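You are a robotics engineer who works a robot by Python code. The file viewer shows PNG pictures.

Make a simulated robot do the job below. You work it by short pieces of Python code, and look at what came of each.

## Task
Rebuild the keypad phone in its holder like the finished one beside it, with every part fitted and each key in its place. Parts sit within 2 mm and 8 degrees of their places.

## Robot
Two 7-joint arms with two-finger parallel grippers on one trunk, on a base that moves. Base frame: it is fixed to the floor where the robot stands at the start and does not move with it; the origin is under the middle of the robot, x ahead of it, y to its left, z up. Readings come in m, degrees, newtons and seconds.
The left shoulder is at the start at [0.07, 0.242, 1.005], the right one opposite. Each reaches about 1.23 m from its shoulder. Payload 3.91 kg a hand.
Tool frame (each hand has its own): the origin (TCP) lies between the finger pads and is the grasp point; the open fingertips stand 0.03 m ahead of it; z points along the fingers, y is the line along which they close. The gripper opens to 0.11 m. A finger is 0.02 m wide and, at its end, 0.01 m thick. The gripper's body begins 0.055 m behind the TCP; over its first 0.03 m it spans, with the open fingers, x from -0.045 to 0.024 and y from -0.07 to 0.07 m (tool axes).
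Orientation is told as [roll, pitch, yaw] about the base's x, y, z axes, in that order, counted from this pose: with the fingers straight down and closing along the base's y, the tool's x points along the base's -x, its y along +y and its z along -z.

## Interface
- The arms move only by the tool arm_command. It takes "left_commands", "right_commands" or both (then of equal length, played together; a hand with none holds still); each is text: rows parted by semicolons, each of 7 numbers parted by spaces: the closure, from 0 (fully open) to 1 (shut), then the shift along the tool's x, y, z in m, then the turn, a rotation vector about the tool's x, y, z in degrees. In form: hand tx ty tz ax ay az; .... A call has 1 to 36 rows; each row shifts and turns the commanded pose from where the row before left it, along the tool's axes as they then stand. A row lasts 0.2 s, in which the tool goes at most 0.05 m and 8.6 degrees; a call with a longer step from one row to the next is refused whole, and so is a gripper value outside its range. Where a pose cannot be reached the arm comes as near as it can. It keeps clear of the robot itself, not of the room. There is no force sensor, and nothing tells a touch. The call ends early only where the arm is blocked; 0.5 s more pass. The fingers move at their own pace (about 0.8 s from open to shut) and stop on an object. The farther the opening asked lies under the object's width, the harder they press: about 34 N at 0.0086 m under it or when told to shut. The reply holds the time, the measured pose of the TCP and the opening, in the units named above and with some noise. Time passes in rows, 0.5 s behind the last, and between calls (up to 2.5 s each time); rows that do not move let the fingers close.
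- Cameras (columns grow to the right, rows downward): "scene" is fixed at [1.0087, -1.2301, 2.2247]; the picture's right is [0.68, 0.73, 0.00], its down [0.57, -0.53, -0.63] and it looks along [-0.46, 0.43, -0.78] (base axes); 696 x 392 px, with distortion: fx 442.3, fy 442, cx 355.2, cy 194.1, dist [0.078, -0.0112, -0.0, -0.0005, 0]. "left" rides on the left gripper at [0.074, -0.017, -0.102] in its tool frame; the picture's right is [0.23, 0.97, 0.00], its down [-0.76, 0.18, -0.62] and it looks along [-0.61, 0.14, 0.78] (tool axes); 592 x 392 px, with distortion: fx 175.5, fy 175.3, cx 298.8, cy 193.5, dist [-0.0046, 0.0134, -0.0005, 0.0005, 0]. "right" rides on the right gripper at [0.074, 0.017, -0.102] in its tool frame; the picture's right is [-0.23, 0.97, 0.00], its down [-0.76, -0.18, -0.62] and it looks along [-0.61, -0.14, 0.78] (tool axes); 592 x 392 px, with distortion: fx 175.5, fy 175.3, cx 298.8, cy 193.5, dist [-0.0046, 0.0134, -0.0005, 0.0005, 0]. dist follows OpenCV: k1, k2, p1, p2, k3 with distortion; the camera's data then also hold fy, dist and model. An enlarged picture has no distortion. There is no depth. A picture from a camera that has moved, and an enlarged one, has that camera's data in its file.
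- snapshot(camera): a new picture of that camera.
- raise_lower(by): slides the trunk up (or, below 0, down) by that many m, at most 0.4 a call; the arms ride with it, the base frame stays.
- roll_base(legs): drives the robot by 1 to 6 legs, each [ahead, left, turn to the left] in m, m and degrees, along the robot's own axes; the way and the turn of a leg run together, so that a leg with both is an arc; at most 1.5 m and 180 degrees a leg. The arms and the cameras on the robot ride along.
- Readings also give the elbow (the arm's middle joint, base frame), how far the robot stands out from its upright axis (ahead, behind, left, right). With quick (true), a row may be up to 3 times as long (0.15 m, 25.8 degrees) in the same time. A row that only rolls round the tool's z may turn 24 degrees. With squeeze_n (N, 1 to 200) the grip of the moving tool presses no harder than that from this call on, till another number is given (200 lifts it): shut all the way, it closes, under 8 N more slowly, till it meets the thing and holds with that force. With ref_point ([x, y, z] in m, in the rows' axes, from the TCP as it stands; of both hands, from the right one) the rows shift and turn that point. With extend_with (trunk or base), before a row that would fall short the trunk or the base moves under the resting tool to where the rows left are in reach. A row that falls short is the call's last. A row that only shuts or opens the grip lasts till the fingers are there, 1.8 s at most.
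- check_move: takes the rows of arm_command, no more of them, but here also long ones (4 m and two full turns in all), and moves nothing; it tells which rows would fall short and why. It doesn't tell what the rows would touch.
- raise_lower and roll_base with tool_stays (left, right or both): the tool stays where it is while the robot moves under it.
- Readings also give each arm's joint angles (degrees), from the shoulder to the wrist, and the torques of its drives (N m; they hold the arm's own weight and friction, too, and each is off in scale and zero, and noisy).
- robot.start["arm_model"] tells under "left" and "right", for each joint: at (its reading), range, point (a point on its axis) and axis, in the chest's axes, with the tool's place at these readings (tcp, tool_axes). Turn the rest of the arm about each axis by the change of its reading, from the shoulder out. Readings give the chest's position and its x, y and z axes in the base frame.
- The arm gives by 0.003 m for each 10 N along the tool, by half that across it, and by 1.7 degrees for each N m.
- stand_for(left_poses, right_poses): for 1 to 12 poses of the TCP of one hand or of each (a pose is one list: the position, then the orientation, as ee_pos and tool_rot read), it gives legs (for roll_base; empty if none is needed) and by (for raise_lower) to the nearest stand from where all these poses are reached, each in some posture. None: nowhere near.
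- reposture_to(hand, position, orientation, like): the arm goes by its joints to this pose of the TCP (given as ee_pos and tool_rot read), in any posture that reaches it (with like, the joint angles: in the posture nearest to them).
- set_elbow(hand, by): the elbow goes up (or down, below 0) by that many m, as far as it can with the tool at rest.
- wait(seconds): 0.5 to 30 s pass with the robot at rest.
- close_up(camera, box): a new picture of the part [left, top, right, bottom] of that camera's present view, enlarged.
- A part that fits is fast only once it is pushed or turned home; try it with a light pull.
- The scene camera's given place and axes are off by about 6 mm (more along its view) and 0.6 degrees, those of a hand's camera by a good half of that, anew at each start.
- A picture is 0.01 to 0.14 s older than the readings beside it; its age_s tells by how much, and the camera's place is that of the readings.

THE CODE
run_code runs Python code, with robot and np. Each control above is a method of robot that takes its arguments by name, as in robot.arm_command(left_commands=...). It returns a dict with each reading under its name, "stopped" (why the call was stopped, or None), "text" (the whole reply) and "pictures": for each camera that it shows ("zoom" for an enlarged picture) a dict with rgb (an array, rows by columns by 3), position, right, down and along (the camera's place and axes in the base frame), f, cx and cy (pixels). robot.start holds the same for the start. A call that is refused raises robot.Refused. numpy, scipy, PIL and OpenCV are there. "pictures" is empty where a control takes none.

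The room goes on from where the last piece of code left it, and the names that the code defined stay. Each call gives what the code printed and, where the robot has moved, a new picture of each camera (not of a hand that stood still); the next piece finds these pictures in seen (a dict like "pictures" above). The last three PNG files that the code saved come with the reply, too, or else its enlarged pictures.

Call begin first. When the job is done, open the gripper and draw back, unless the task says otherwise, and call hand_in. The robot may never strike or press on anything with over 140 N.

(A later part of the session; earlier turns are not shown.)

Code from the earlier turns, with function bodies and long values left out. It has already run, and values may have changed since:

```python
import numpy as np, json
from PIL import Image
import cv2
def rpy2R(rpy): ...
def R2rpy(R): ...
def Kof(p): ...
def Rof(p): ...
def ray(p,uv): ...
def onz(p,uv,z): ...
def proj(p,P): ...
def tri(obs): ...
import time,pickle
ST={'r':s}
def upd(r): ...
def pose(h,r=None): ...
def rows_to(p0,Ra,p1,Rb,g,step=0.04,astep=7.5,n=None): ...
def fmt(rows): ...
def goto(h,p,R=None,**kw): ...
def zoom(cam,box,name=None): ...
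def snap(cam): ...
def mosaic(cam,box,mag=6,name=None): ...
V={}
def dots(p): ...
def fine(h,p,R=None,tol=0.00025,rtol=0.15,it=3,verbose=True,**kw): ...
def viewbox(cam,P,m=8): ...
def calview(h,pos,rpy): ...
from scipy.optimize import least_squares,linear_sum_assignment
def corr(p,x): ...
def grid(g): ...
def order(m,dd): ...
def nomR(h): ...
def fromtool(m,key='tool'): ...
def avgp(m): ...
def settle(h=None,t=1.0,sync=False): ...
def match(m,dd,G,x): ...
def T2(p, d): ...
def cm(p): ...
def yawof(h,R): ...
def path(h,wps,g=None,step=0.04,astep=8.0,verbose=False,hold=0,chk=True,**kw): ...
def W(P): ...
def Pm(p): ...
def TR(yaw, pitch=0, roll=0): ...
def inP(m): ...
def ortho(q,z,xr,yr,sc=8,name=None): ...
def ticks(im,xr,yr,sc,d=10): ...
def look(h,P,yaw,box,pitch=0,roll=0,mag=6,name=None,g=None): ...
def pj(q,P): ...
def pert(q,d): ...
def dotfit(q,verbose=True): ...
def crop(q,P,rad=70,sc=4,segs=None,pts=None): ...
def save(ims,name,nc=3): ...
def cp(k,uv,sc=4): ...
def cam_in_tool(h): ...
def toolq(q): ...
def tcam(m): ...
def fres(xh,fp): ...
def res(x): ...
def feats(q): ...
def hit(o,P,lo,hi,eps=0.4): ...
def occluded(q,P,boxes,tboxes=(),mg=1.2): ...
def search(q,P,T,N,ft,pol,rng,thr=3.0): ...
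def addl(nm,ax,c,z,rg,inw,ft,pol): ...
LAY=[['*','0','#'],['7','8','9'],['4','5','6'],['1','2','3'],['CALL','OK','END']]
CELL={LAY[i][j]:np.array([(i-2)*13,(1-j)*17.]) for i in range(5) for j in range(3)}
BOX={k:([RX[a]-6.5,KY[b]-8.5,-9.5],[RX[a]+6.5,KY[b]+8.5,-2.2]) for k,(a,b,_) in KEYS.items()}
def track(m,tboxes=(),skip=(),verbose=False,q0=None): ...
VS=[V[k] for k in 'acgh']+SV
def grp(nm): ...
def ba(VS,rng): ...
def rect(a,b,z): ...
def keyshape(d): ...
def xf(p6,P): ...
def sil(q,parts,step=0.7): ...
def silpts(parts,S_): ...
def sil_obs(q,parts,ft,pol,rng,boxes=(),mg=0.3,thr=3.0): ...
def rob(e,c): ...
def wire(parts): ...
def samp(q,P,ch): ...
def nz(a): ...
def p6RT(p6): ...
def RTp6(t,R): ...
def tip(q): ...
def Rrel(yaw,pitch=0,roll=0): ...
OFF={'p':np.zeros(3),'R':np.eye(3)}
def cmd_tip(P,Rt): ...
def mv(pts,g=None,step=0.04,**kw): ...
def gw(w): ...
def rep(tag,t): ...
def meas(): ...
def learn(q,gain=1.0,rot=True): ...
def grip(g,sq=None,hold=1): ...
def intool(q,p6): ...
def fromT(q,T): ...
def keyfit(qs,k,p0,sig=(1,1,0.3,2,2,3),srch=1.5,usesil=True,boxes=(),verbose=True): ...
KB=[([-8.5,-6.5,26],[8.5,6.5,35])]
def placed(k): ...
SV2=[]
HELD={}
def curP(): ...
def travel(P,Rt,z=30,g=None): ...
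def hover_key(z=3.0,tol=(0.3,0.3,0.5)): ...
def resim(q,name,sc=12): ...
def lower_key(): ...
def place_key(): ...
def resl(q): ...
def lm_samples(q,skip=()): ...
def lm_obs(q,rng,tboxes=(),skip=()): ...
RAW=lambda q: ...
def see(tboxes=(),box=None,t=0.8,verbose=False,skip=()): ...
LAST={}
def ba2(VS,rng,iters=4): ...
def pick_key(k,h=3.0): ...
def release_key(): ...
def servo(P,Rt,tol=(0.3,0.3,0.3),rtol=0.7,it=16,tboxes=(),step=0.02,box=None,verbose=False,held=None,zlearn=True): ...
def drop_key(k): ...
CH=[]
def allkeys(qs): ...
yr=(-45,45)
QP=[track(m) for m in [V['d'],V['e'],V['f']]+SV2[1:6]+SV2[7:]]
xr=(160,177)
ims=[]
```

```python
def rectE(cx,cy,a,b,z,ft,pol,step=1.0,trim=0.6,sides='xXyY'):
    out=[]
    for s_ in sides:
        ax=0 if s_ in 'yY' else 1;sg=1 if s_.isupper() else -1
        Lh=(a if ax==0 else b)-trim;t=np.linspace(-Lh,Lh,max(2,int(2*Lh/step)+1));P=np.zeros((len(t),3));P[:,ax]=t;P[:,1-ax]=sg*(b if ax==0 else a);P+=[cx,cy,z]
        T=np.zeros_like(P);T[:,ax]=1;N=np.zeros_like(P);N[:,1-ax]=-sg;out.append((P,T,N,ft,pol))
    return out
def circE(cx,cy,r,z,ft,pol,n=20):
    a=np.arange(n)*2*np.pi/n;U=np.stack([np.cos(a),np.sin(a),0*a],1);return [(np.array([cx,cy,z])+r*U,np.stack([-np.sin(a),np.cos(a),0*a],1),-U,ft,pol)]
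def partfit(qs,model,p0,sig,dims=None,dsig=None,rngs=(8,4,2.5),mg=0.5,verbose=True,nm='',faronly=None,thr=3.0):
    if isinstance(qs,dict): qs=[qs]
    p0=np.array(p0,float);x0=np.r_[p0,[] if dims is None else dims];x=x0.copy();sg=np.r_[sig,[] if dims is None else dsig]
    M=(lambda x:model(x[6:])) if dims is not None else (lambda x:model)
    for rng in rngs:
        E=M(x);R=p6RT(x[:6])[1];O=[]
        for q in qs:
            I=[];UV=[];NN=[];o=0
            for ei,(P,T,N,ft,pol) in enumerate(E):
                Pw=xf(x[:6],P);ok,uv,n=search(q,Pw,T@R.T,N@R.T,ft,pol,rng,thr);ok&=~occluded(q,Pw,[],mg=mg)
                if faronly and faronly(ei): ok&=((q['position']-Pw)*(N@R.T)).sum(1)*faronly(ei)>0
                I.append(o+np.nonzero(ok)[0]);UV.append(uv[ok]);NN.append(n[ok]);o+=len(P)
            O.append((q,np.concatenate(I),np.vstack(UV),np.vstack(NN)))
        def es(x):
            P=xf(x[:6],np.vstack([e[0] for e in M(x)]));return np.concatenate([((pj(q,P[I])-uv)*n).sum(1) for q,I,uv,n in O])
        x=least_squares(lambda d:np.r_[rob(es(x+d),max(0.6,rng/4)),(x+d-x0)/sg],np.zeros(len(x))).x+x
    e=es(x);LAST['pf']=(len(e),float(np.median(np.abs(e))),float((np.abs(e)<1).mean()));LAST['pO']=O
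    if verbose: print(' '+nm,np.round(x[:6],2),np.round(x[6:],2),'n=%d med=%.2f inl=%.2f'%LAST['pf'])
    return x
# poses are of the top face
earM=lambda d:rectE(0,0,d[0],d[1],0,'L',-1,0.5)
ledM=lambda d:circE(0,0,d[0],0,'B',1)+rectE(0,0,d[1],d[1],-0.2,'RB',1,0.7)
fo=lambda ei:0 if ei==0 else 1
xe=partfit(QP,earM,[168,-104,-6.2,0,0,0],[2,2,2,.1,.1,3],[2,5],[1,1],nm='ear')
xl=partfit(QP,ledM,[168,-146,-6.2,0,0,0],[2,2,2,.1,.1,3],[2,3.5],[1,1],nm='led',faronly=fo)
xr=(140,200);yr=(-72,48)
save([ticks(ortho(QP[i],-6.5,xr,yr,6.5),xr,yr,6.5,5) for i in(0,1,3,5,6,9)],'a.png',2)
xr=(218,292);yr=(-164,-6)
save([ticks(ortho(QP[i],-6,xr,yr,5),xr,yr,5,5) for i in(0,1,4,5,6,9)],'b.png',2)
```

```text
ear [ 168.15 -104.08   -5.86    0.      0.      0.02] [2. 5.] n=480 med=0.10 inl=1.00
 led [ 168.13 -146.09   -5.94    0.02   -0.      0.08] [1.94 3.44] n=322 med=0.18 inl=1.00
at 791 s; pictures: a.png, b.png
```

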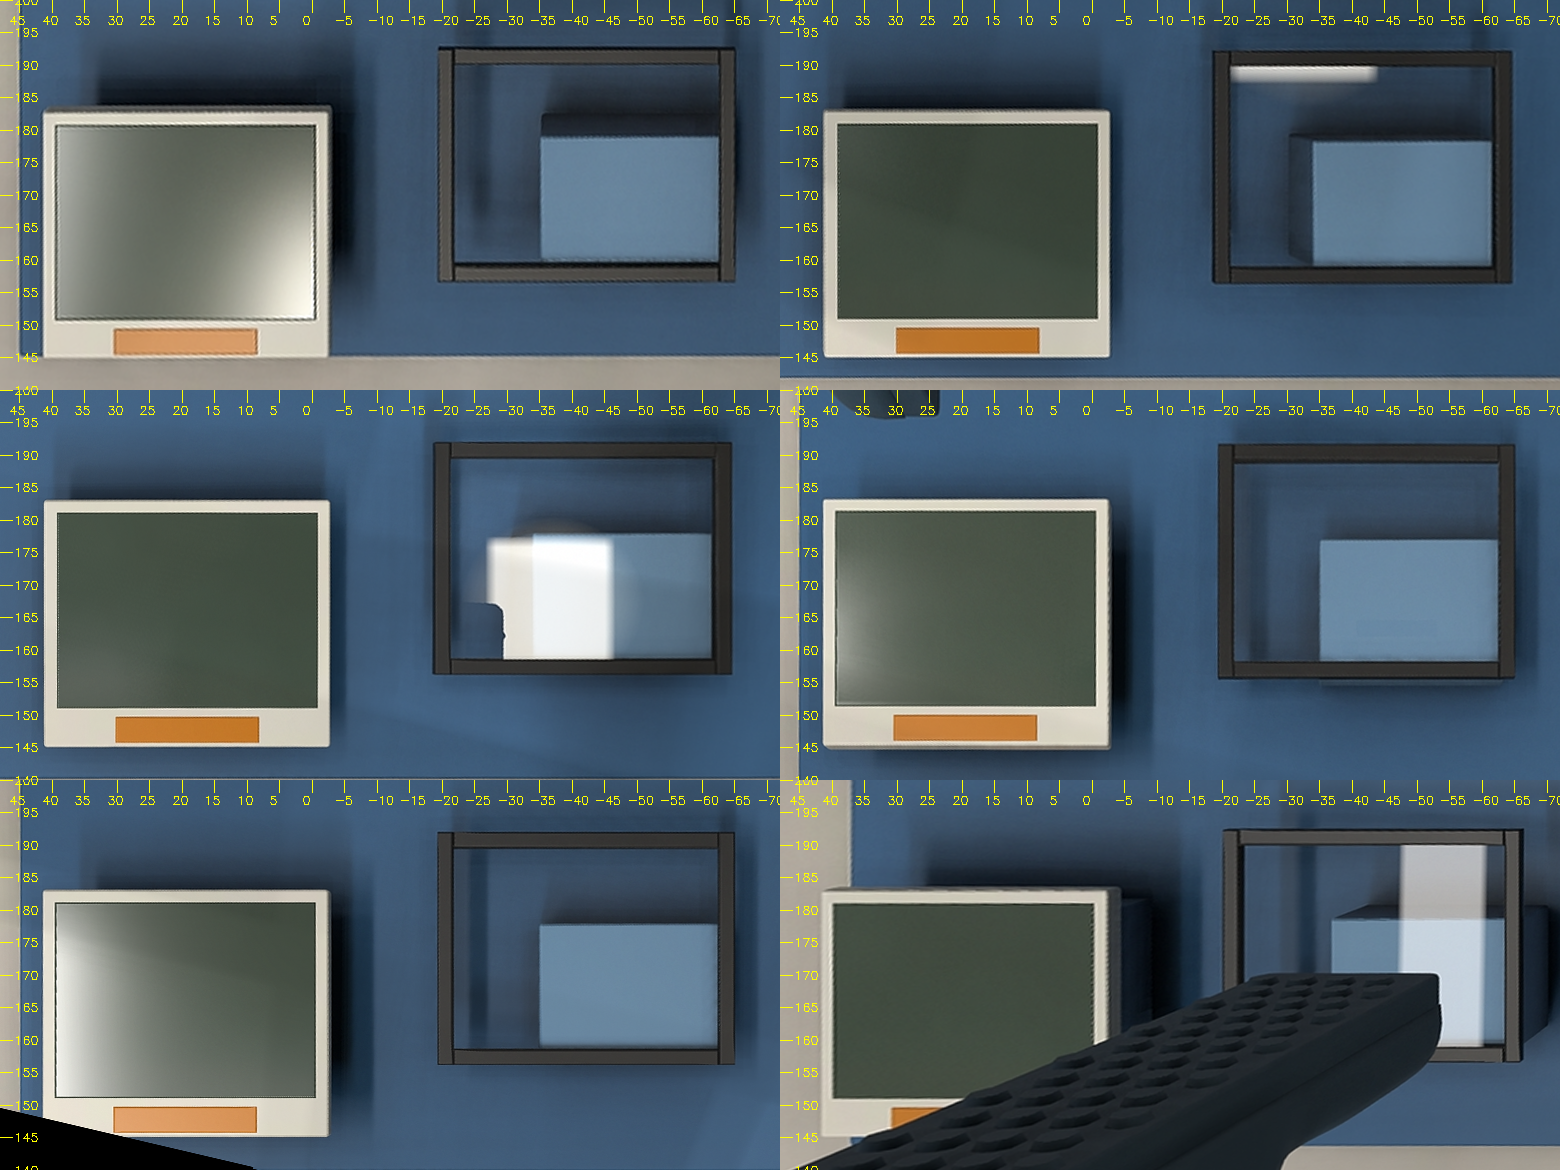

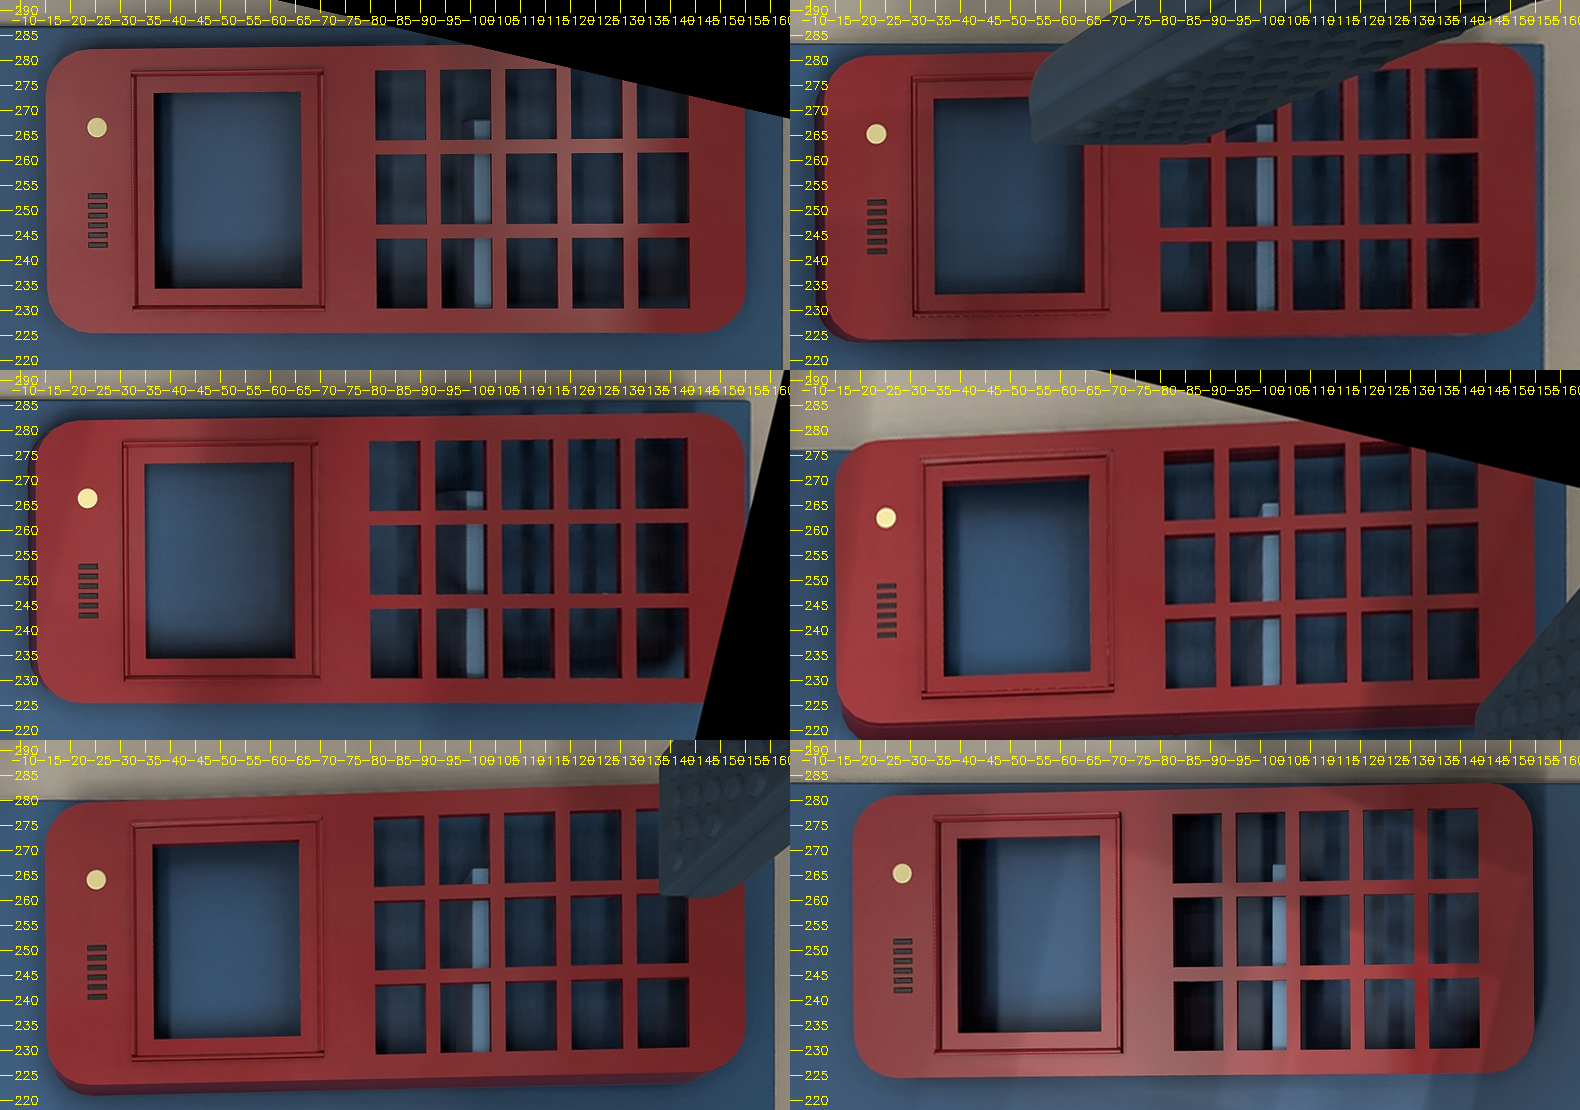

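```python
QS=[track(m) for m in VS]
pk=lambda d:rectE(0,0,d[0],d[1],0,'G',1,0.5,1.0)
far=lambda ei:1
for nm,qq in(('early',QS+QP),('now',CH)):
    xpe=partfit(qq,pk,[87.8,5.9,-0.25,0,0,0],[1,1,.02,.01,.01,.3],[3.9,7.4],[.5,.5],nm=nm+' ear pocket',faronly=far,rngs=(4,2.5))
    xpl=partfit(qq,pk,[87.8,-13,-0.25,0,0,0],[1,1,.02,.01,.01,.3],[3.9,3.9],[.5,.5],nm=nm+' led pocket',faronly=far,rngs=(4,2.5))
    xpd=partfit(qq,pk,[58.9,0,-0.25,0,0,0],[1,1,.02,.01,.01,.3],[19.6,22.4],[.5,.5],nm=nm+' lcd pocket',faronly=far,rngs=(4,2.5))
lcdM=lambda d:rectE(0,0,d[0],d[1],-0.15,'R',1,1.5)+rectE(d[2],0,d[3],d[4],0,'R',-1,1.5)+rectE(d[5],0,d[6],d[7],0,'B',-1,1.5)
xd=partfit(QP,lcdM,[164,19.3,-6.5,0,0,0],[2,2,2,.1,.1,3],[19,22,2,15,20,-16.4,2,11],[1]*8,nm='lcd',faronly=lambda ei:1 if ei<4 else 0,rngs=(5,3,2))
lensM=lambda d:rectE(0,0,d[0],d[1],0,'B',-1,1.5)+rectE(0,0,d[2],d[3],0,'B',1,1.5)
xn=partfit(QP,lensM,[174,-42,-7.6,0,0,0],[2,2,2,.5,.5,3],[17.8,22.8,15.5,20.5],[1]*4,nm='lens',faronly=lambda ei:1 if ei<4 else -1,rngs=(6,3,2))
def covM(d):
    E=rectE(0,0,d[0],d[1],0,'RB',1,2,12)
    for i in range(5):
        for j in range(3): E+=rectE(d[2]+(i-2)*13,(1-j)*17,d[3],d[4],0,'RB',-1,2,1.2)
    E+=rectE(d[5],0,d[6],d[7],0,'RB',-1,2,1.5)
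    E+=circE(d[8],d[9],d[10],0,'G',1)
    return E
covfar=lambda ei:1 if ei<4 else (-1 if ei<68 else 0)
xc=partfit(QP,covM,[254,-85,-8,0,2.5,90],[3,3,3,3,3,3],[70.5,29,-28,5.3,7.2,34,15,20,60,-13,2],[1.5]*11,nm='cover',faronly=covfar,rngs=(14,9,5,3,2))
def overlay(q,model,p6,name=None):
    im=q['rgb'].copy()
    for e in model:
        for u in pj(q,xf(p6,e[0])): cv2.circle(im,tuple(np.round(u*16).astype(int)),20,(0,255,255),-1,cv2.LINE_AA,4)
    if name: Image.fromarray(im).save(name)
    return im
overlay(QP[0],covM(xc[6:]),xc[:6],'a.png');
```

```text
early ear pocket [87.62  5.96 -0.22 -0.   -0.    0.03] [3.97 7.39] n=347 med=0.37 inl=0.85
 early led pocket [ 87.63 -13.09  -0.22  -0.    -0.     0.04] [3.96 3.86] n=274 med=0.41 inl=0.85
Traceback (most recent call last):
  File "code51", line 8, in <module>
    xpd=partfit(qq,pk,[58.9,0,-0.25,0,0,0],[1,1,.02,.01,.01,.3],[19.6,22.4],[.5,.5],nm=nm+' lcd pocket',faronly=far,rngs=(4,2.5))
  File "code50", line 26, in partfit
    x=least_squares(lambda d:np.r_[rob(es(x+d),max(0.6,rng/4)),(x+d-x0)/sg],np.zeros(len(x))).x+x
      ~~~~~~~~~~~~~^^^^^^^^^^^^^^^^^^^^^^^^^^^^^^^^^^^^^^^^^^^^^^^^^^^^^^^^^^^^^^^^^^^^^^^^^^
  File "code50", line 26, in <lambda>
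    x=least_squares(lambda d:np.r_[rob(es(x+d),max(0.6,rng/4)),(x+d-x0)/sg],np.zeros(len(x))).x+x
                                       ~~^^^^^
  File "code50", line 25, in es
    P=xf(x[:6],np.vstack([e[0] for e in M(x)]));return np.concatenate([((pj(q,P[I])-uv)*n).sum(1) for q,I,uv,n in O])
                                                                              ~^^^
IndexError: index 320 is out of bounds for axis 0 with size 320
at 791 s; pictures: none, as the robot has not moved
```

```python
def rectE(cx,cy,a,b,z,ft,pol,n=10,trim=0.6,sides='xXyY'):
    out=[]
    for s_ in sides:
        ax=0 if s_ in 'yY' else 1;sg=1 if s_.isupper() else -1
        Lh=(a if ax==0 else b)-trim;t=np.linspace(-Lh,Lh,n if np.isscalar(n) else n[ax]);P=np.zeros((len(t),3));P[:,ax]=t;P[:,1-ax]=sg*(b if ax==0 else a);P+=[cx,cy,z]
        T=np.zeros_like(P);T[:,ax]=1;N=np.zeros_like(P);N[:,1-ax]=-sg;out.append((P,T,N,ft,pol))
    return out
earM=lambda d:rectE(0,0,d[0],d[1],0,'L',-1,(6,16))
ledM=lambda d:circE(0,0,d[0],0,'B',1)+rectE(0,0,d[1],d[1],-0.2,'RB',1,8)
pk=lambda d:rectE(0,0,d[0],d[1],0,'G',1,14,1.0)
for nm,qq in(('early',QS+QP),('now',CH)):
    xpe=partfit(qq,pk,[87.8,5.9,-0.25,0,0,0],[1,1,.02,.01,.01,.3],[3.9,7.4],[.5,.5],nm=nm+' ear pocket',faronly=far,rngs=(4,2.5))
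    xpl=partfit(qq,pk,[87.8,-13,-0.25,0,0,0],[1,1,.02,.01,.01,.3],[3.9,3.9],[.5,.5],nm=nm+' led pocket',faronly=far,rngs=(4,2.5))
    xpd=partfit(qq,pk,[58.9,0,-0.25,0,0,0],[1,1,.02,.01,.01,.3],[19.6,22.4],[.5,.5],nm=nm+' lcd pocket',faronly=far,rngs=(4,2.5))
lcdM=lambda d:rectE(0,0,d[0],d[1],-0.15,'R',1,20)+rectE(d[2],0,d[3],d[4],0,'R',-1,20)+rectE(d[5],0,d[6],d[7],0,'B',-1,(3,14))
xd=partfit(QP,lcdM,[164,19.3,-6.5,0,0,0],[2,2,2,.1,.1,3],[19,22,2,15,20,-16.4,2,11],[1]*8,nm='lcd',faronly=lambda ei:1 if ei<4 else 0,rngs=(5,3,2))
lensM=lambda d:rectE(0,0,d[0],d[1],0,'B',-1,20)+rectE(0,0,d[2],d[3],0,'B',1,20)
xn=partfit(QP,lensM,[174,-42,-7.6,0,0,0],[2,2,2,.5,.5,3],[17.8,22.8,15.5,20.5],[1]*4,nm='lens',faronly=lambda ei:1 if ei<4 else -1,rngs=(6,3,2))
def covM(d):
    E=rectE(0,0,d[0],d[1],0,'RB',1,(40,14),12)
    for i in range(5):
        for j in range(3): E+=rectE(d[2]+(i-2)*13,(1-j)*17,d[3],d[4],0,'RB',-1,4,1.5)
    E+=rectE(d[5],0,d[6],d[7],0,'RB',-1,12,1.5)
    E+=circE(d[8],d[9],d[10],0,'G',1)
    return E
covfar=lambda ei:1 if ei<4 else (-1 if ei<68 else 0)
xc=partfit(QP,covM,[254,-85,-8,0,2.5,90],[3,3,3,3,3,3],[70.5,29,-28,5.3,7.2,34,15,20,60,-13,2],[1.5]*11,nm='cover',faronly=covfar,rngs=(14,9,5,3,2))
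def overlay(q,model,p6,name=None):
    im=q['rgb'].copy()
    for e in model:
        for u in pj(q,xf(p6,e[0])): cv2.circle(im,tuple(np.round(u*16).astype(int)),20,(0,255,255),-1,cv2.LINE_AA,4)
    if name: Image.fromarray(im).save(name)
    return im
overlay(QP[0],covM(xc[6:]),xc[:6],'a.png');
```

```text
early ear pocket [87.62  5.96 -0.23 -0.   -0.    0.  ] [3.97 7.39] n=261 med=0.40 inl=0.86
 early led pocket [ 87.63 -13.09  -0.22  -0.    -0.     0.05] [3.96 3.86] n=319 med=0.40 inl=0.85
 early lcd pocket [59.09 -0.04 -0.23  0.    0.    0.02] [19.48 22.44] n=263 med=0.35 inl=0.93
 now ear pocket [87.51  6.   -0.25 -0.   -0.   -0.01] [3.83 7.28] n=70 med=0.18 inl=1.00
 now led pocket [ 87.49 -13.19  -0.25   0.    -0.    -0.01] [3.82 3.64] n=58 med=0.11 inl=1.00
 now lcd pocket [58.82  0.01 -0.24  0.   -0.   -0.06] [19.38 22.33] n=126 med=0.23 inl=1.00
 lcd [164.09  19.28  -5.81   0.09   0.02  -0.01] [ 18.91  21.92   2.01  15.    20.02 -16.28   2.01  11.02] n=1448 med=0.18 inl=1.00
 lens [174.13 -42.28  -7.56   0.07   0.03   0.  ] [18.07 23.07 15.51 20.55] n=773 med=0.17 inl=0.99
 cover [254.02 -84.73  -8.49   0.13   2.41  90.43] [ 70.09  29.03 -28.     5.08   7.06  33.04  14.99  19.98  59.57 -12.99   1.95] n=1810 med=0.16 inl=1.00
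at 791 s; pictures: a.png
```

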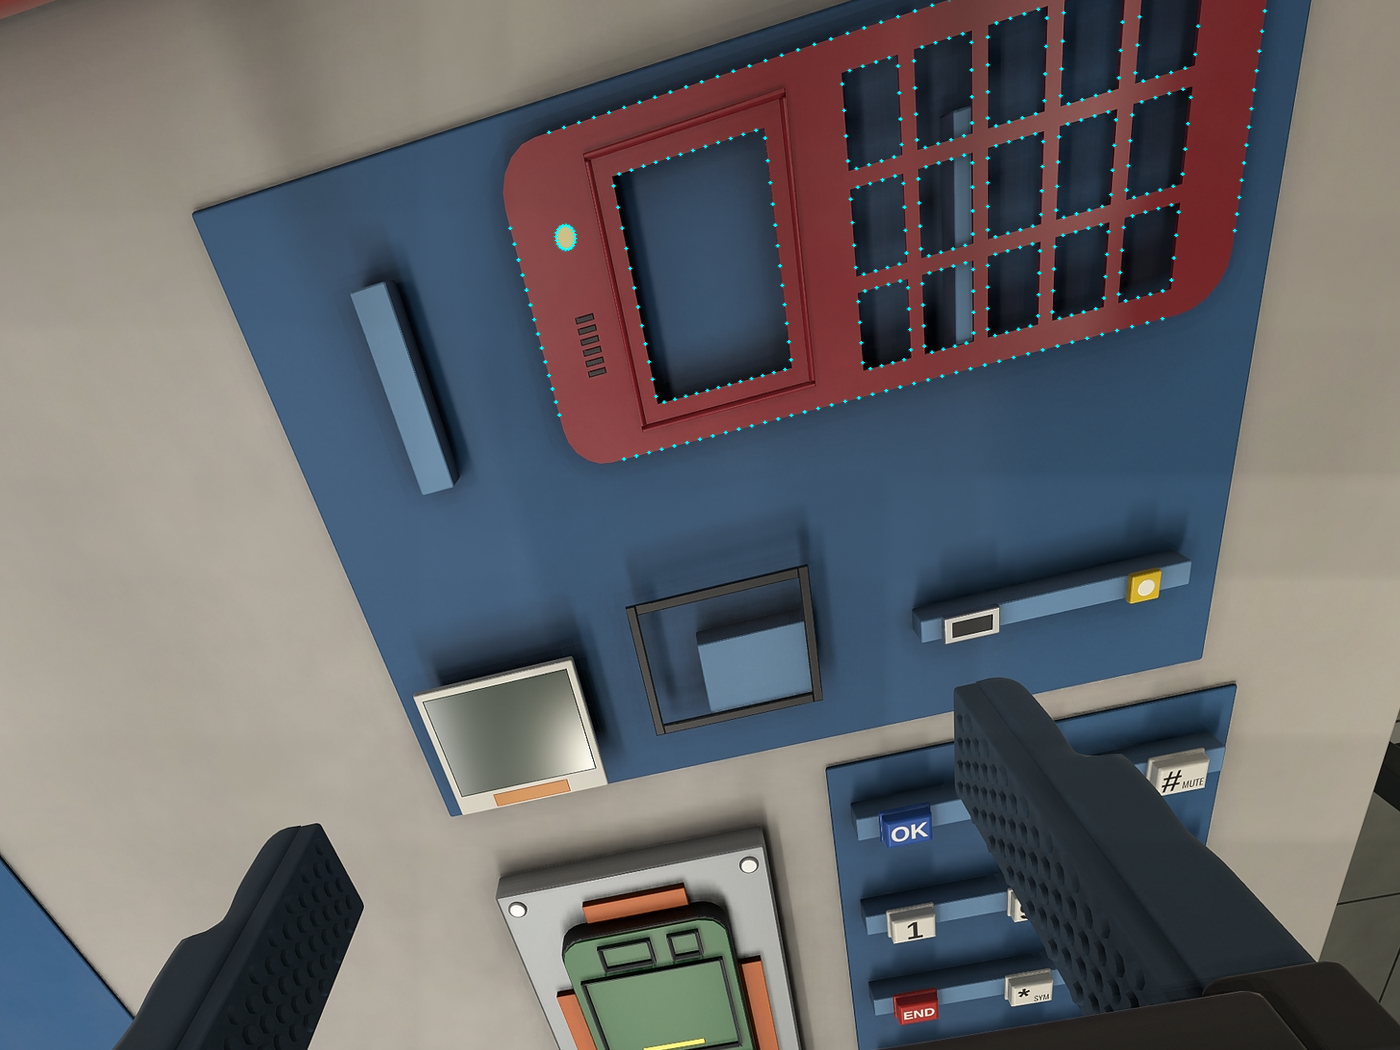

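```python
PART={'ear':dict(M=earM([2,5]),p=np.array([168.15,-104.08,-5.86,0,0,0]),fo=None,half=(3.5,7),dest=(87.5,6.0)),
      'led':dict(M=ledM([1.94,3.44]),p=np.array([168.13,-146.09,-5.94,0,0,0]),fo=lambda ei:0 if ei==0 else 1,half=(3.5,3.5),dest=(87.5,-13.05))}
def pfit(q,nm,p0,sig=(1,1,0.02,0.3,0.3,3),rngs=(9,4,2.5),**kw):
    d=PART[nm];return partfit(q,d['M'],p0,sig,nm=nm,faronly=d['fo'],rngs=rngs,mg=0.2,**kw)
PB2=[170,60,400,205]
def pick_small(nm,zt=-8.0):
    d=PART[nm];K=d['p'];Rt=Rrel(-90);c=np.r_[K[:2],0]
    travel(c+[0,0,4],Rt,g=gw(16))
    q=servo(c+[0,0,2],Rt,tol=(1,1,1),box=PB2);p=pfit(q,nm,K);assert np.abs(p[:2]-K[:2]).max()<0.6
    q=servo(c+[0,0,zt],Rt,tol=(0.3,0.6,0.3),box=PB2,step=0.004)
    z0=tip(q)[0];grip(1.0,5);q=see(t=0.8,box=PB2);w=ST['r']['right_width']
    p=pfit(q,nm,K);KT=intool(q,p);print(' gripped w',w,'tip',np.round(z0,2),np.round(tip(q)[0],2),'in tool',KT[0])
    HELD.update(k=nm,KT=KT,im=crop(q,K[:3],90,3));save([HELD['im']],'a.png',1)
    assert 0.005<w<0.0078
    del BOX[nm]
    mv([(c+[0,0,zt+5],Rt,0.003),(c+[0,0,16],Rt,0.01)])
    q=see(KB,box=PB2);p=pfit(q,nm,fromT(q,KT));K2=intool(q,p);print(' lifted, in tool',K2[0],ST['r']['right_width'])
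    HELD.update(KT=K2);assert np.abs(K2[0]-KT[0]).max()<0.3
def hover_small():
    nm=HELD['k'];d=PART[nm];Rk=Rrel(-90);C=np.r_[d['dest'],0];KT=HELD['KT']
    travel(C+[0,0,16],Rk)
    q=servo(C+[0,0,10],Rk,tol=(0.7,0.7,0.8),held=KT[0],tboxes=KB,box=PB2)
    p=pfit(q,nm,fromT(q,KT));KT=HELD['KT']=intool(q,p)
    q=servo(C+[0,0,6.3],Rk,tol=(0.4,0.4,0.6),held=KT[0],tboxes=KB,box=PB2,step=0.003)
    ztop=2.35+(30-KT[0][2])
    q=servo(C+[0,0,ztop],Rk,tol=(0.35,0.35,0.4),held=KT[0],tboxes=KB,box=PB2,step=0.001)
    p=pfit(q,nm,fromT(q,KT));print(' tip',tip(q)[0]);return q,p
pick_small('ear');q,p=hover_small();save([HELD['im'],crop(q,p[:3],90,3)],'a.png',2)
```

```text
servo 1 err [-0.17 -0.25 -0.27] [0.15 0.14 0.3 ] fit n=278 med=0.16 inl=1.00 d [-0.1  0.2  0.5]
 ear [ 168.12 -103.92   -5.86    0.     -0.      0.03] [] n=44 med=0.03 inl=1.00
 servo 1 err [ 0.03  0.42 -0.17] [0.17 0.11 0.32] fit n=232 med=0.22 inl=1.00 d [ 0.7 -0.   0.4]
 ear [ 168.15 -104.11   -5.86    0.      0.      0.02] [] n=4 med=0.01 inl=1.00
 gripped w 0.0065 tip [ 168.18 -103.66   -8.17] [ 168.04 -103.45   -8.43] in tool [-0.6757  0.1063 27.4356]
 ear [ 167.96 -104.1    18.64   -0.05    0.03    0.01] [] n=4 med=0.02 inl=1.00
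 lifted, in tool [-0.676   0.1063 27.4356] 0.0065
 servo 2 err [ 0.06  0.51 -0.25] [-0.16 -0.05  0.29] fit n=194 med=0.11 inl=0.77 d [ 0.1  0.9 -0.4]
 ear [87.27  6.52  9.75  0.08 -0.05  0.03] [] n=7 med=0.01 inl=1.00
 servo 2 err [ 0.27 -0.31 -0.2 ] [-0.21 -0.08  0.3 ] fit n=185 med=0.06 inl=0.79 d [ 0.5 -0.4 -0.2]
 servo 3 err [-0.15  0.05  0.39] [-0.29  0.05  0.28] fit n=157 med=0.11 inl=1.00 d [-0.4  0.6 -0.5]
 ear [87.35  6.06  5.31 -0.05  0.05  0.21] [] n=16 med=0.01 inl=1.00
 tip [87.5358  6.7084  2.7413]
at 820 s; pictures: scene, right, a.png
```

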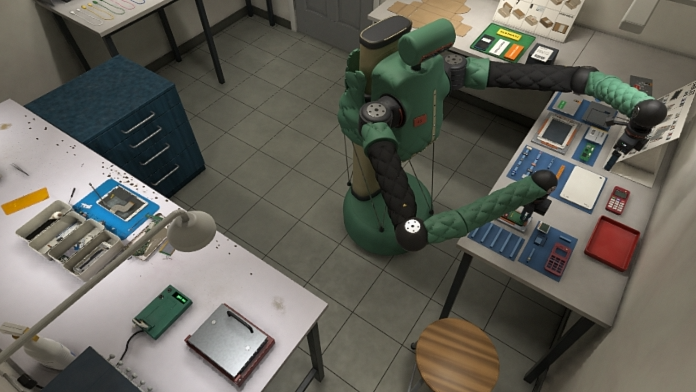

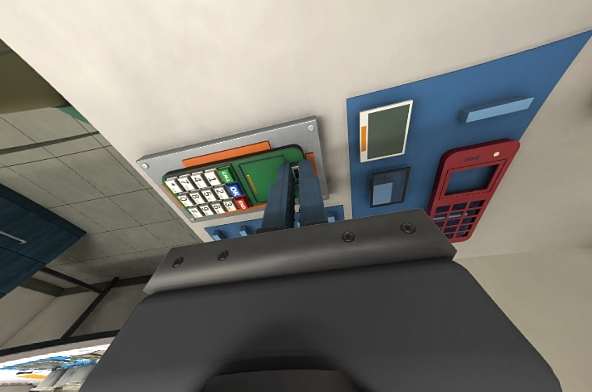

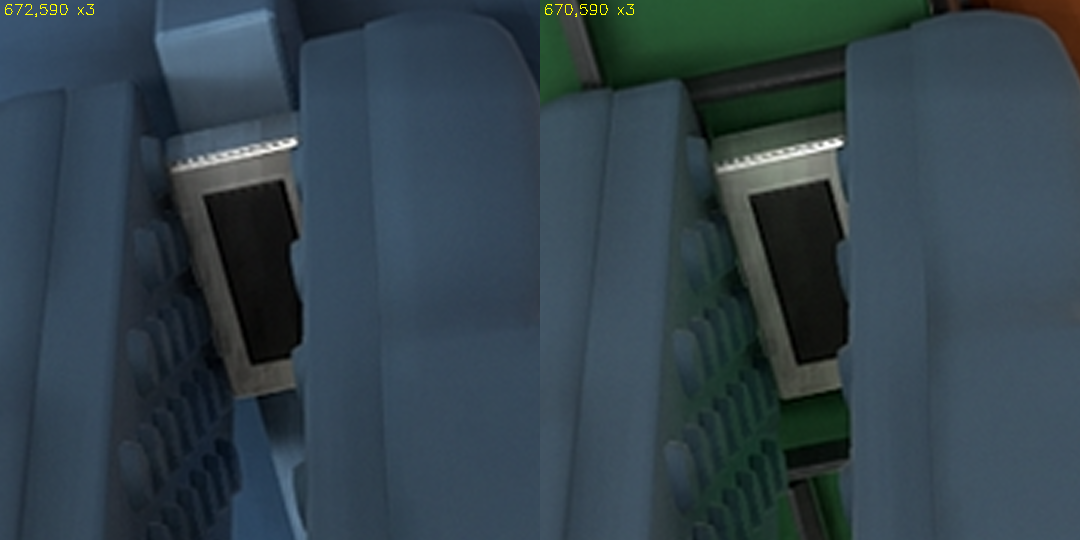

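```python
def occluded(q,P,boxes,tboxes=(),mg=1.2):
    o=q['position'];bad=np.zeros(len(P),bool)
    for lo,hi in boxes: bad|=hit(o,P,lo,hi)
    t,Rt=toolq(q);Pt=(P-t)@Rt;ot=(o-t)@Rt;w=q['width']*500+0.5
    fb=[]
    for sg in(-1,1):
        ys=sorted([sg*(w-mg),sg*(w+11+mg)]);fb.append(([-10-mg,ys[0],-60],[10+mg,ys[1],30+mg*0.7]))
        ys=sorted([sg*(w+2-mg),sg*(w+17+mg)]);fb.append(([-13-mg,ys[0],-60],[13+mg,ys[1],12]))
    fb.append(([-50,-80,-70],[27,80,-50]))
    for lo,hi in list(fb)+list(tboxes): bad|=hit(ot,Pt,lo,hi)
    return bad
p=pfit(q,'ear',fromT(q,HELD['KT']));print(intool(q,p)[0])
def rsegs(c,a,b,z): 
    P=np.array(rect(a,b,z))+[c[0],c[1],0];return [(P[i],P[(i+1)%4]) for i in range(4)]
im=crop(q,p[:3],90,4,rsegs((87.5,6),3.9,7.4,-0.25)+rsegs((87.5,6),4.9,8.4,1.85),np.vstack([xf(p,e[0]) for e in PART['ear']['M']])[LAST['pO'][0][1]])
save([im],'a.png',1)
```

```text
ear [87.35  6.05  5.31 -0.05  0.05  0.21] [] n=17 med=0.01 inl=1.00
[-0.6657 -0.1864 27.4353]
at 820 s; pictures: a.png
```

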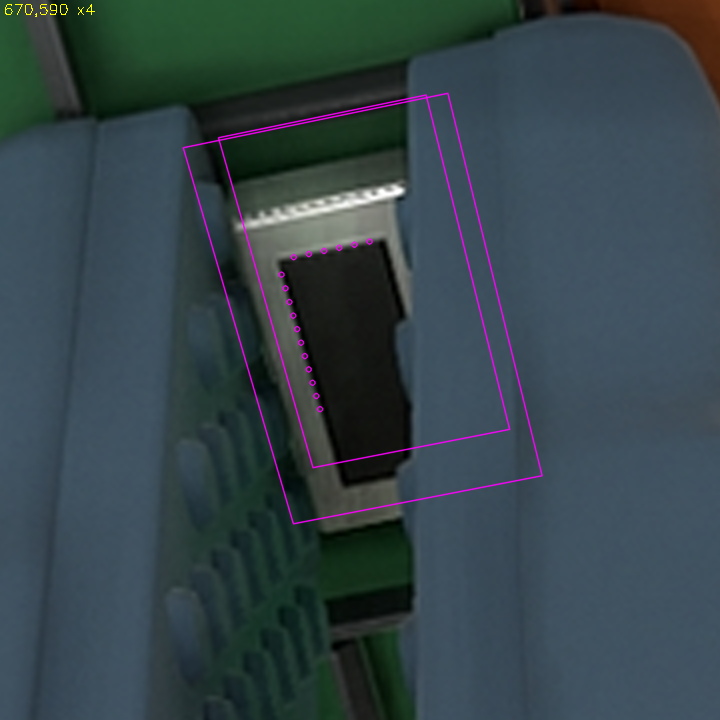

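```python
HELD['KT']=intool(q,p)
def release_small(ztip=2.0):
    nm=HELD['k'];d=PART[nm];Rk=Rrel(-90);C=np.r_[d['dest'],0];KT=HELD['KT']
    q=servo(C+[0,0,ztip+30-KT[0][2]],Rk,tol=(0.4,0.4,0.35),held=KT[0],tboxes=KB,box=PB2,step=0.001,it=5,verbose=True)
    p=pfit(q,nm,fromT(q,KT));assert np.abs(p[:2]-C[:2]).max()<0.6
    grip(gw(12));q1=see(KB,box=PB2);print(' opened; tip',np.round(tip(q1)[0],2));p_,_=curP()
    mv([(p_+[0,0,6],Rk,0.003),(p_+[0,0,22],Rk,0.01)]);q2=see(box=PB2)
    mv([(C+[-25,-25,30],Rk)],g=gw(40));q3=see(box=PB2)
    p=pfit([q2,q3],nm,C.tolist()[:2]+[3.0,0,0,0],sig=(1,1,1,4,4,4))
    save([crop(a,C+[0,0,2],90,3) for a in(q1,q2,q3)],'b.png',3);return p
p=release_small()
```

```text
servo 0 err [-0.1   0.14  0.8 ] [-0.3   0.04  0.28] fit n=157 med=0.11 inl=1.00 d [-0.4  0.7 -0.5]
 servo 1 err [-0.08  0.18  0.84] [-0.3   0.03  0.27] fit n=157 med=0.12 inl=1.00 d [-0.4  0.7 -0.5]
 servo 2 err [0.06 0.49 0.94] [-0.3  -0.02  0.29] fit n=159 med=0.11 inl=0.96 d [-0.7  0.8 -0.2]
 servo 3 err [0.08 0.49 1.03] [-0.17 -0.13  0.32] fit n=163 med=0.10 inl=0.91 d [-0.3  0.9  0. ]
 servo 4 err [0.04 0.32 0.93] [-0.15 -0.18  0.27] fit n=170 med=0.10 inl=0.91 d [-0.2  0.8 -0.1]
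 ear [87.54  6.32  5.49  0.08 -0.18  0.28] [] n=10 med=0.01 inl=1.00
 opened; tip [88.34  5.92  2.35]
 ear [87.4   6.63  2.99 -0.09 -0.23  0.27] [] n=88 med=0.06 inl=1.00
at 831 s; pictures: scene, right, b.png
```

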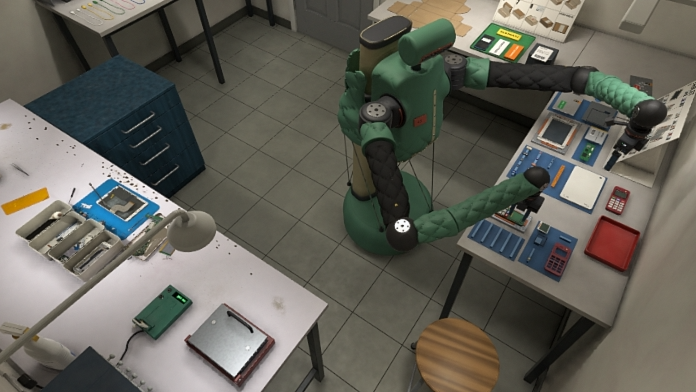

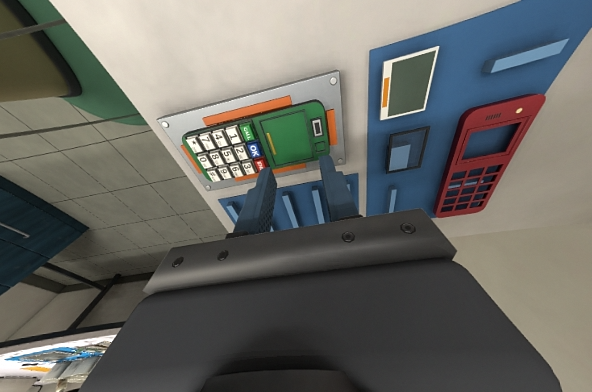

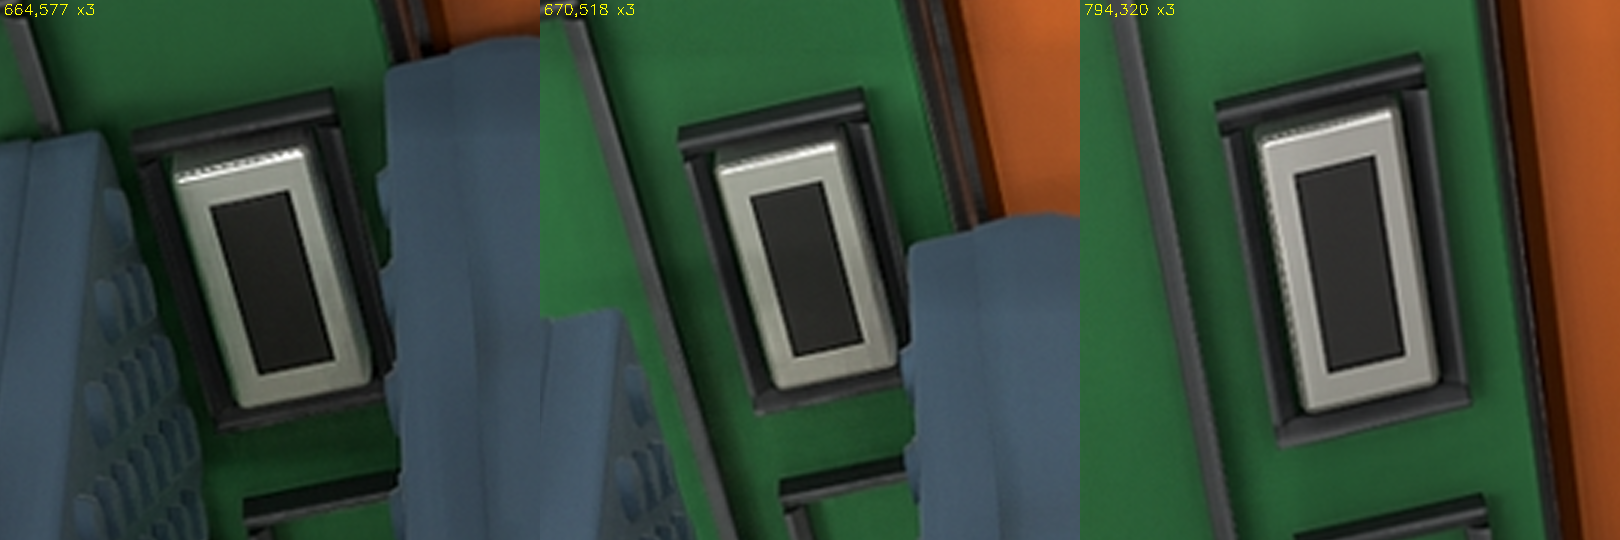

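```python
q=see(box=PB2);learn(q,1.0,False);print(OFF['p'])
BOX['pear']=([83.5,-1.5,0],[91.5,13.5,3.2])
def hover_small():
    nm=HELD['k'];d=PART[nm];Rk=Rrel(-90);C=np.r_[d['dest'],0];KT=HELD['KT']
    travel(C+[0,0,16],Rk)
    q=servo(C+[0,0,10],Rk,tol=(0.7,0.7,0.8),held=KT[0],tboxes=KB,box=PB2)
    p=pfit(q,nm,fromT(q,KT));KT=HELD['KT']=intool(q,p)
    q=servo(C+[0,0,3.2+30-KT[0][2]],Rk,tol=(0.3,0.3,0.45),held=KT[0],tboxes=KB,box=PB2,step=0.002)
    p=pfit(q,nm,fromT(q,KT));print(' tip',tip(q)[0]);return q,p
pick_small('led');q,p=hover_small()
im=crop(q,p[:3],90,3,rsegs((87.5,-13),3.9,3.9,-0.25)+rsegs((87.5,-13),4.9,4.9,2.4),np.vstack([xf(p,e[0]) for e in PART['led']['M']])[LAST['pO'][0][1]])
save([HELD['im'],im],'a.png',2)
```

```text
[-0.2568 -2.1568  0.7242]
 servo 1 err [-0.3  -0.06 -0.14] [-0.06  0.54  0.18] fit n=393 med=0.16 inl=0.99 d [0.1 0.6 0.5]
 led [ 168.11 -146.06   -5.94    0.02    0.      0.15] [] n=36 med=0.19 inl=1.00
 servo 6 err [-0.25 -0.06 -0.05] [-0.07  0.54  0.19] fit n=340 med=0.17 inl=0.99 d [0.1 0.6 0.6]
 led [ 167.8  -146.84   -5.94    0.01   -0.     -0.78] [] n=17 med=0.12 inl=1.00
 gripped w 0.0058 tip [ 167.88 -146.15   -8.05] [ 167.94 -146.38   -7.42] in tool [-0.4693 -0.1452 28.518 ]
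 led [ 168.02 -145.81   17.57   -0.01    0.     -0.87] [] n=14 med=0.08 inl=0.93
 lifted, in tool [-0.4856 -0.1294 28.518 ] 0.0058
 servo 1 err [0.21 0.14 0.24] [-0.38  0.28  0.18] fit n=245 med=0.21 inl=0.91 d [ 0.   0.9 -0.1]
 led [ 87.72 -12.9   10.24  -0.19   0.11  -1.4 ] [] n=17 med=0.10 inl=1.00
 servo 1 err [-0.05 -0.27  0.24] [-0.36  0.26  0.19] fit n=226 med=0.22 inl=0.88 d [ 1.3  1.2 -0.3]
 led [ 87.45 -13.32   4.92  -0.17   0.09  -1.7 ] [] n=17 med=0.13 inl=1.00
 tip [ 87.5727 -12.8597   3.4375]
at 857 s; pictures: scene, right, a.png
```

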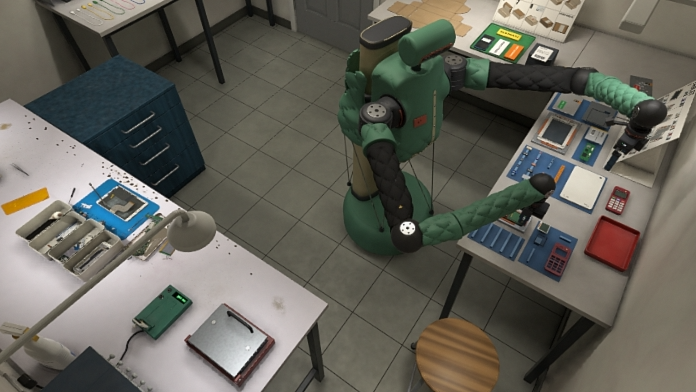

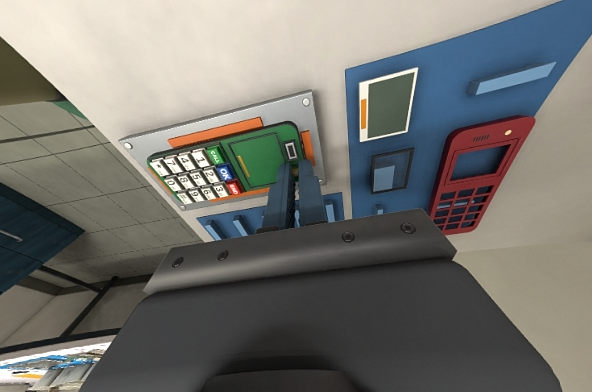

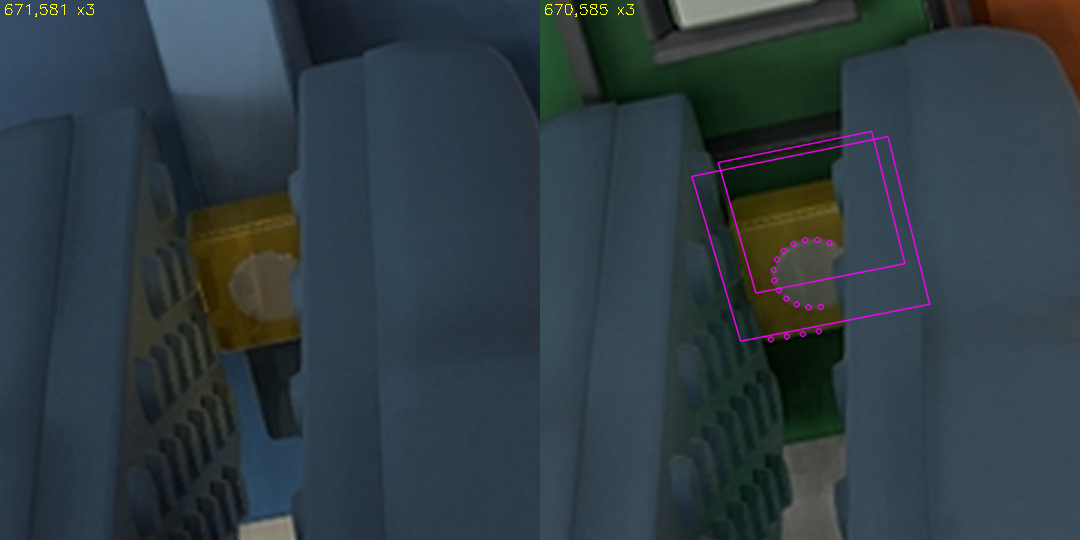

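```python
nm='led';d=PART[nm];Rk=Rrel(-90);C=np.r_[d['dest'],0]
grip(gw(12));q1=see(KB,box=PB2);print(' opened; tip',np.round(tip(q1)[0],2));p_,_=curP()
mv([(p_+[0,0,6],Rk,0.003),(p_+[0,0,22],Rk,0.01)]);q2=see(box=PB2)
mv([(C+[-25,-25,30],Rk)],g=gw(60));q3=see(box=[200,50,440,205])
mv([([100,-5,40],Rrel(0))]);q4=see(box=[190,20,420,205])
p=pfit([q2,q3,q4],nm,C.tolist()[:2]+[3.0,0,0,0],sig=(1,1,1,4,4,4))
p=pfit([q2,q3,q4],'ear',[87.5,6,3.0,0,0,0],sig=(1,1,1,4,4,4))
save([crop(a,C+[0,6,2],120,2) for a in(q2,q3,q4)],'b.png',3)
```

```text
opened; tip [ 87.42 -13.01   3.43]
 led [ 87.4  -12.57   2.89   1.24  -0.37   0.8 ] [] n=107 med=0.21 inl=1.00
 ear [87.41  6.59  3.    0.07 -0.62  0.2 ] [] n=127 med=0.23 inl=1.00
at 866 s; pictures: scene, right, b.png
```

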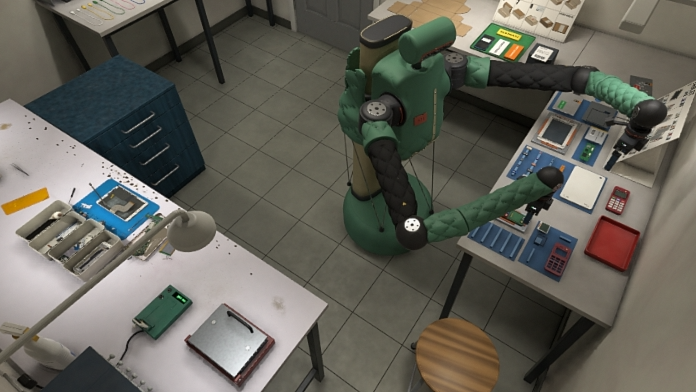

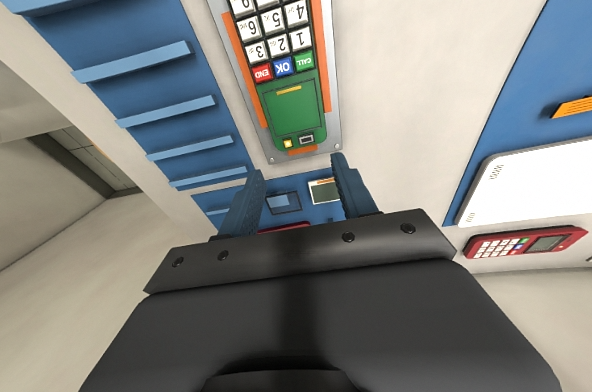

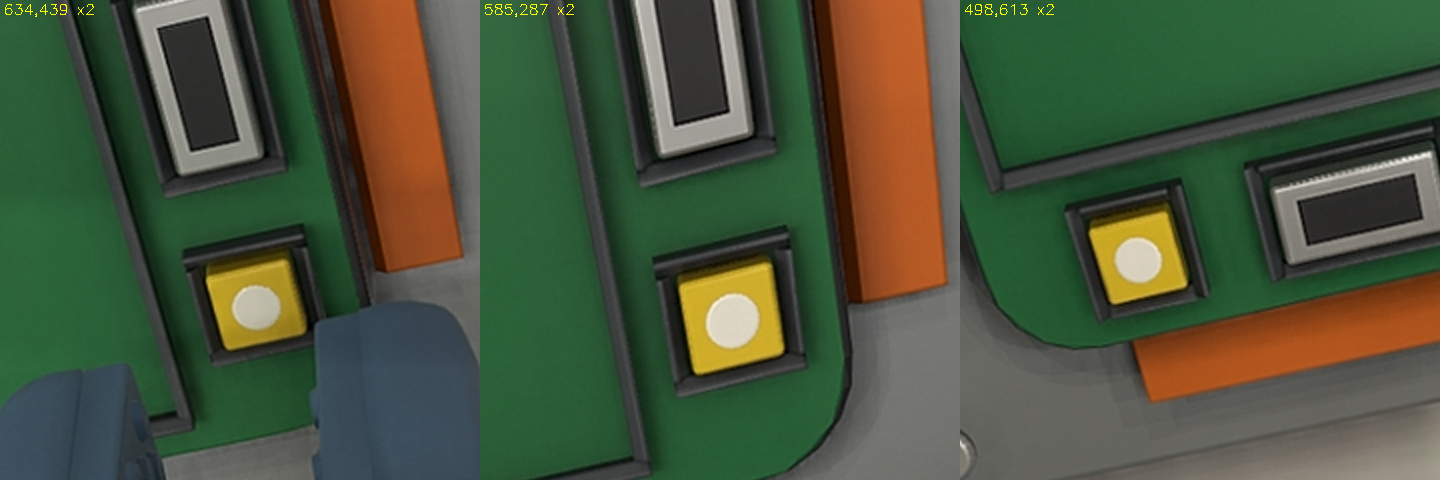

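```python
BOX['pled']=([83.5,-17,0],[91.5,-9,3.2])
xpd=partfit([q2,q3,q4],pk,[58.9,0,-0.25,0,0,0],[1,1,.02,.01,.01,.5],[19.4,22.4],[.1,.1],nm='lcd pocket',faronly=far,rngs=(4,2.5))
PART['lcd']=dict(M=lcdM(xd[6:]),p=np.array([164.09,19.28,-5.81,0,0,0]),fo=lambda ei:1 if ei<4 else 0,dest=(58.85,0.1))
LB=[([-20,-23,25],[20,23,33])]
PB3=[190,20,420,205]
nm='lcd';K=PART[nm]['p'];Rt=Rrel(0);c=np.r_[K[:2],0]
travel(c+[0,0,8],Rt,g=gw(51))
q=servo(c+[0,0,2],Rt,tol=(0.8,0.6,1),rtol=0.5,box=PB3);p=pfit(q,nm,K);assert np.abs(p[:2]-K[:2]).max()<0.6
q=servo(c+[0,0,-8.0],Rt,tol=(0.6,0.35,0.3),box=PB3,step=0.004)
z0=tip(q)[0];grip(1.0,7);q=see(LB,box=PB3);w=ST['r']['right_width']
p=pfit(q,nm,K,sig=(1,1,0.3,1,1,3));KT=intool(q,p);print(' gripped w',w,'tip',np.round(z0,2),np.round(tip(q)[0],2),'in tool',KT[0])
Image.fromarray(q['rgb']).save('a.png')
assert 0.042<w<0.0455
del BOX[nm]
mv([(c+[0,0,-3],Rt,0.003),(c+[0,0,16],Rt,0.01)])
q=see(LB,box=PB3);p=pfit(q,nm,fromT(q,KT),sig=(1,1,0.3,1,1,3));K2=intool(q,p);print(' lifted, in tool',K2[0],ST['r']['right_width'])
HELD.update(k=nm,KT=K2)
```

```text
lcd pocket [58.85  0.09 -0.25 -0.   -0.    0.26] [19.46 22.29] n=92 med=0.17 inl=1.00
 servo 1 err [ 0.1  -0.17 -0.14] [0.04 0.23 0.18] fit n=146 med=0.12 inl=0.78 d [0.3 0.3 0.9]
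 lcd [164.02  19.14  -5.81   0.26   0.27   0.12] [] n=174 med=0.14 inl=1.00
 servo 1 err [ 0.04 -0.06  0.08] [-0.02 -0.02  0.16] fit n=114 med=0.09 inl=0.84 d [ 0.4 -0.4 -0.3]
 lcd [163.67  19.03  -5.8    0.28   0.04   0.23] [] n=174 med=0.13 inl=0.98
 gripped w 0.0436 tip [164.13  19.22  -7.92] [164.02  19.11  -7.57] in tool [ 0.3616 -0.0752 28.2365]
 lcd [163.45  19.71  18.79   0.39   0.11   0.26] [] n=171 med=0.11 inl=0.96
 lifted, in tool [ 0.336  -0.0895 28.283 ] 0.0436
at 877 s; pictures: scene, right, a.png
```

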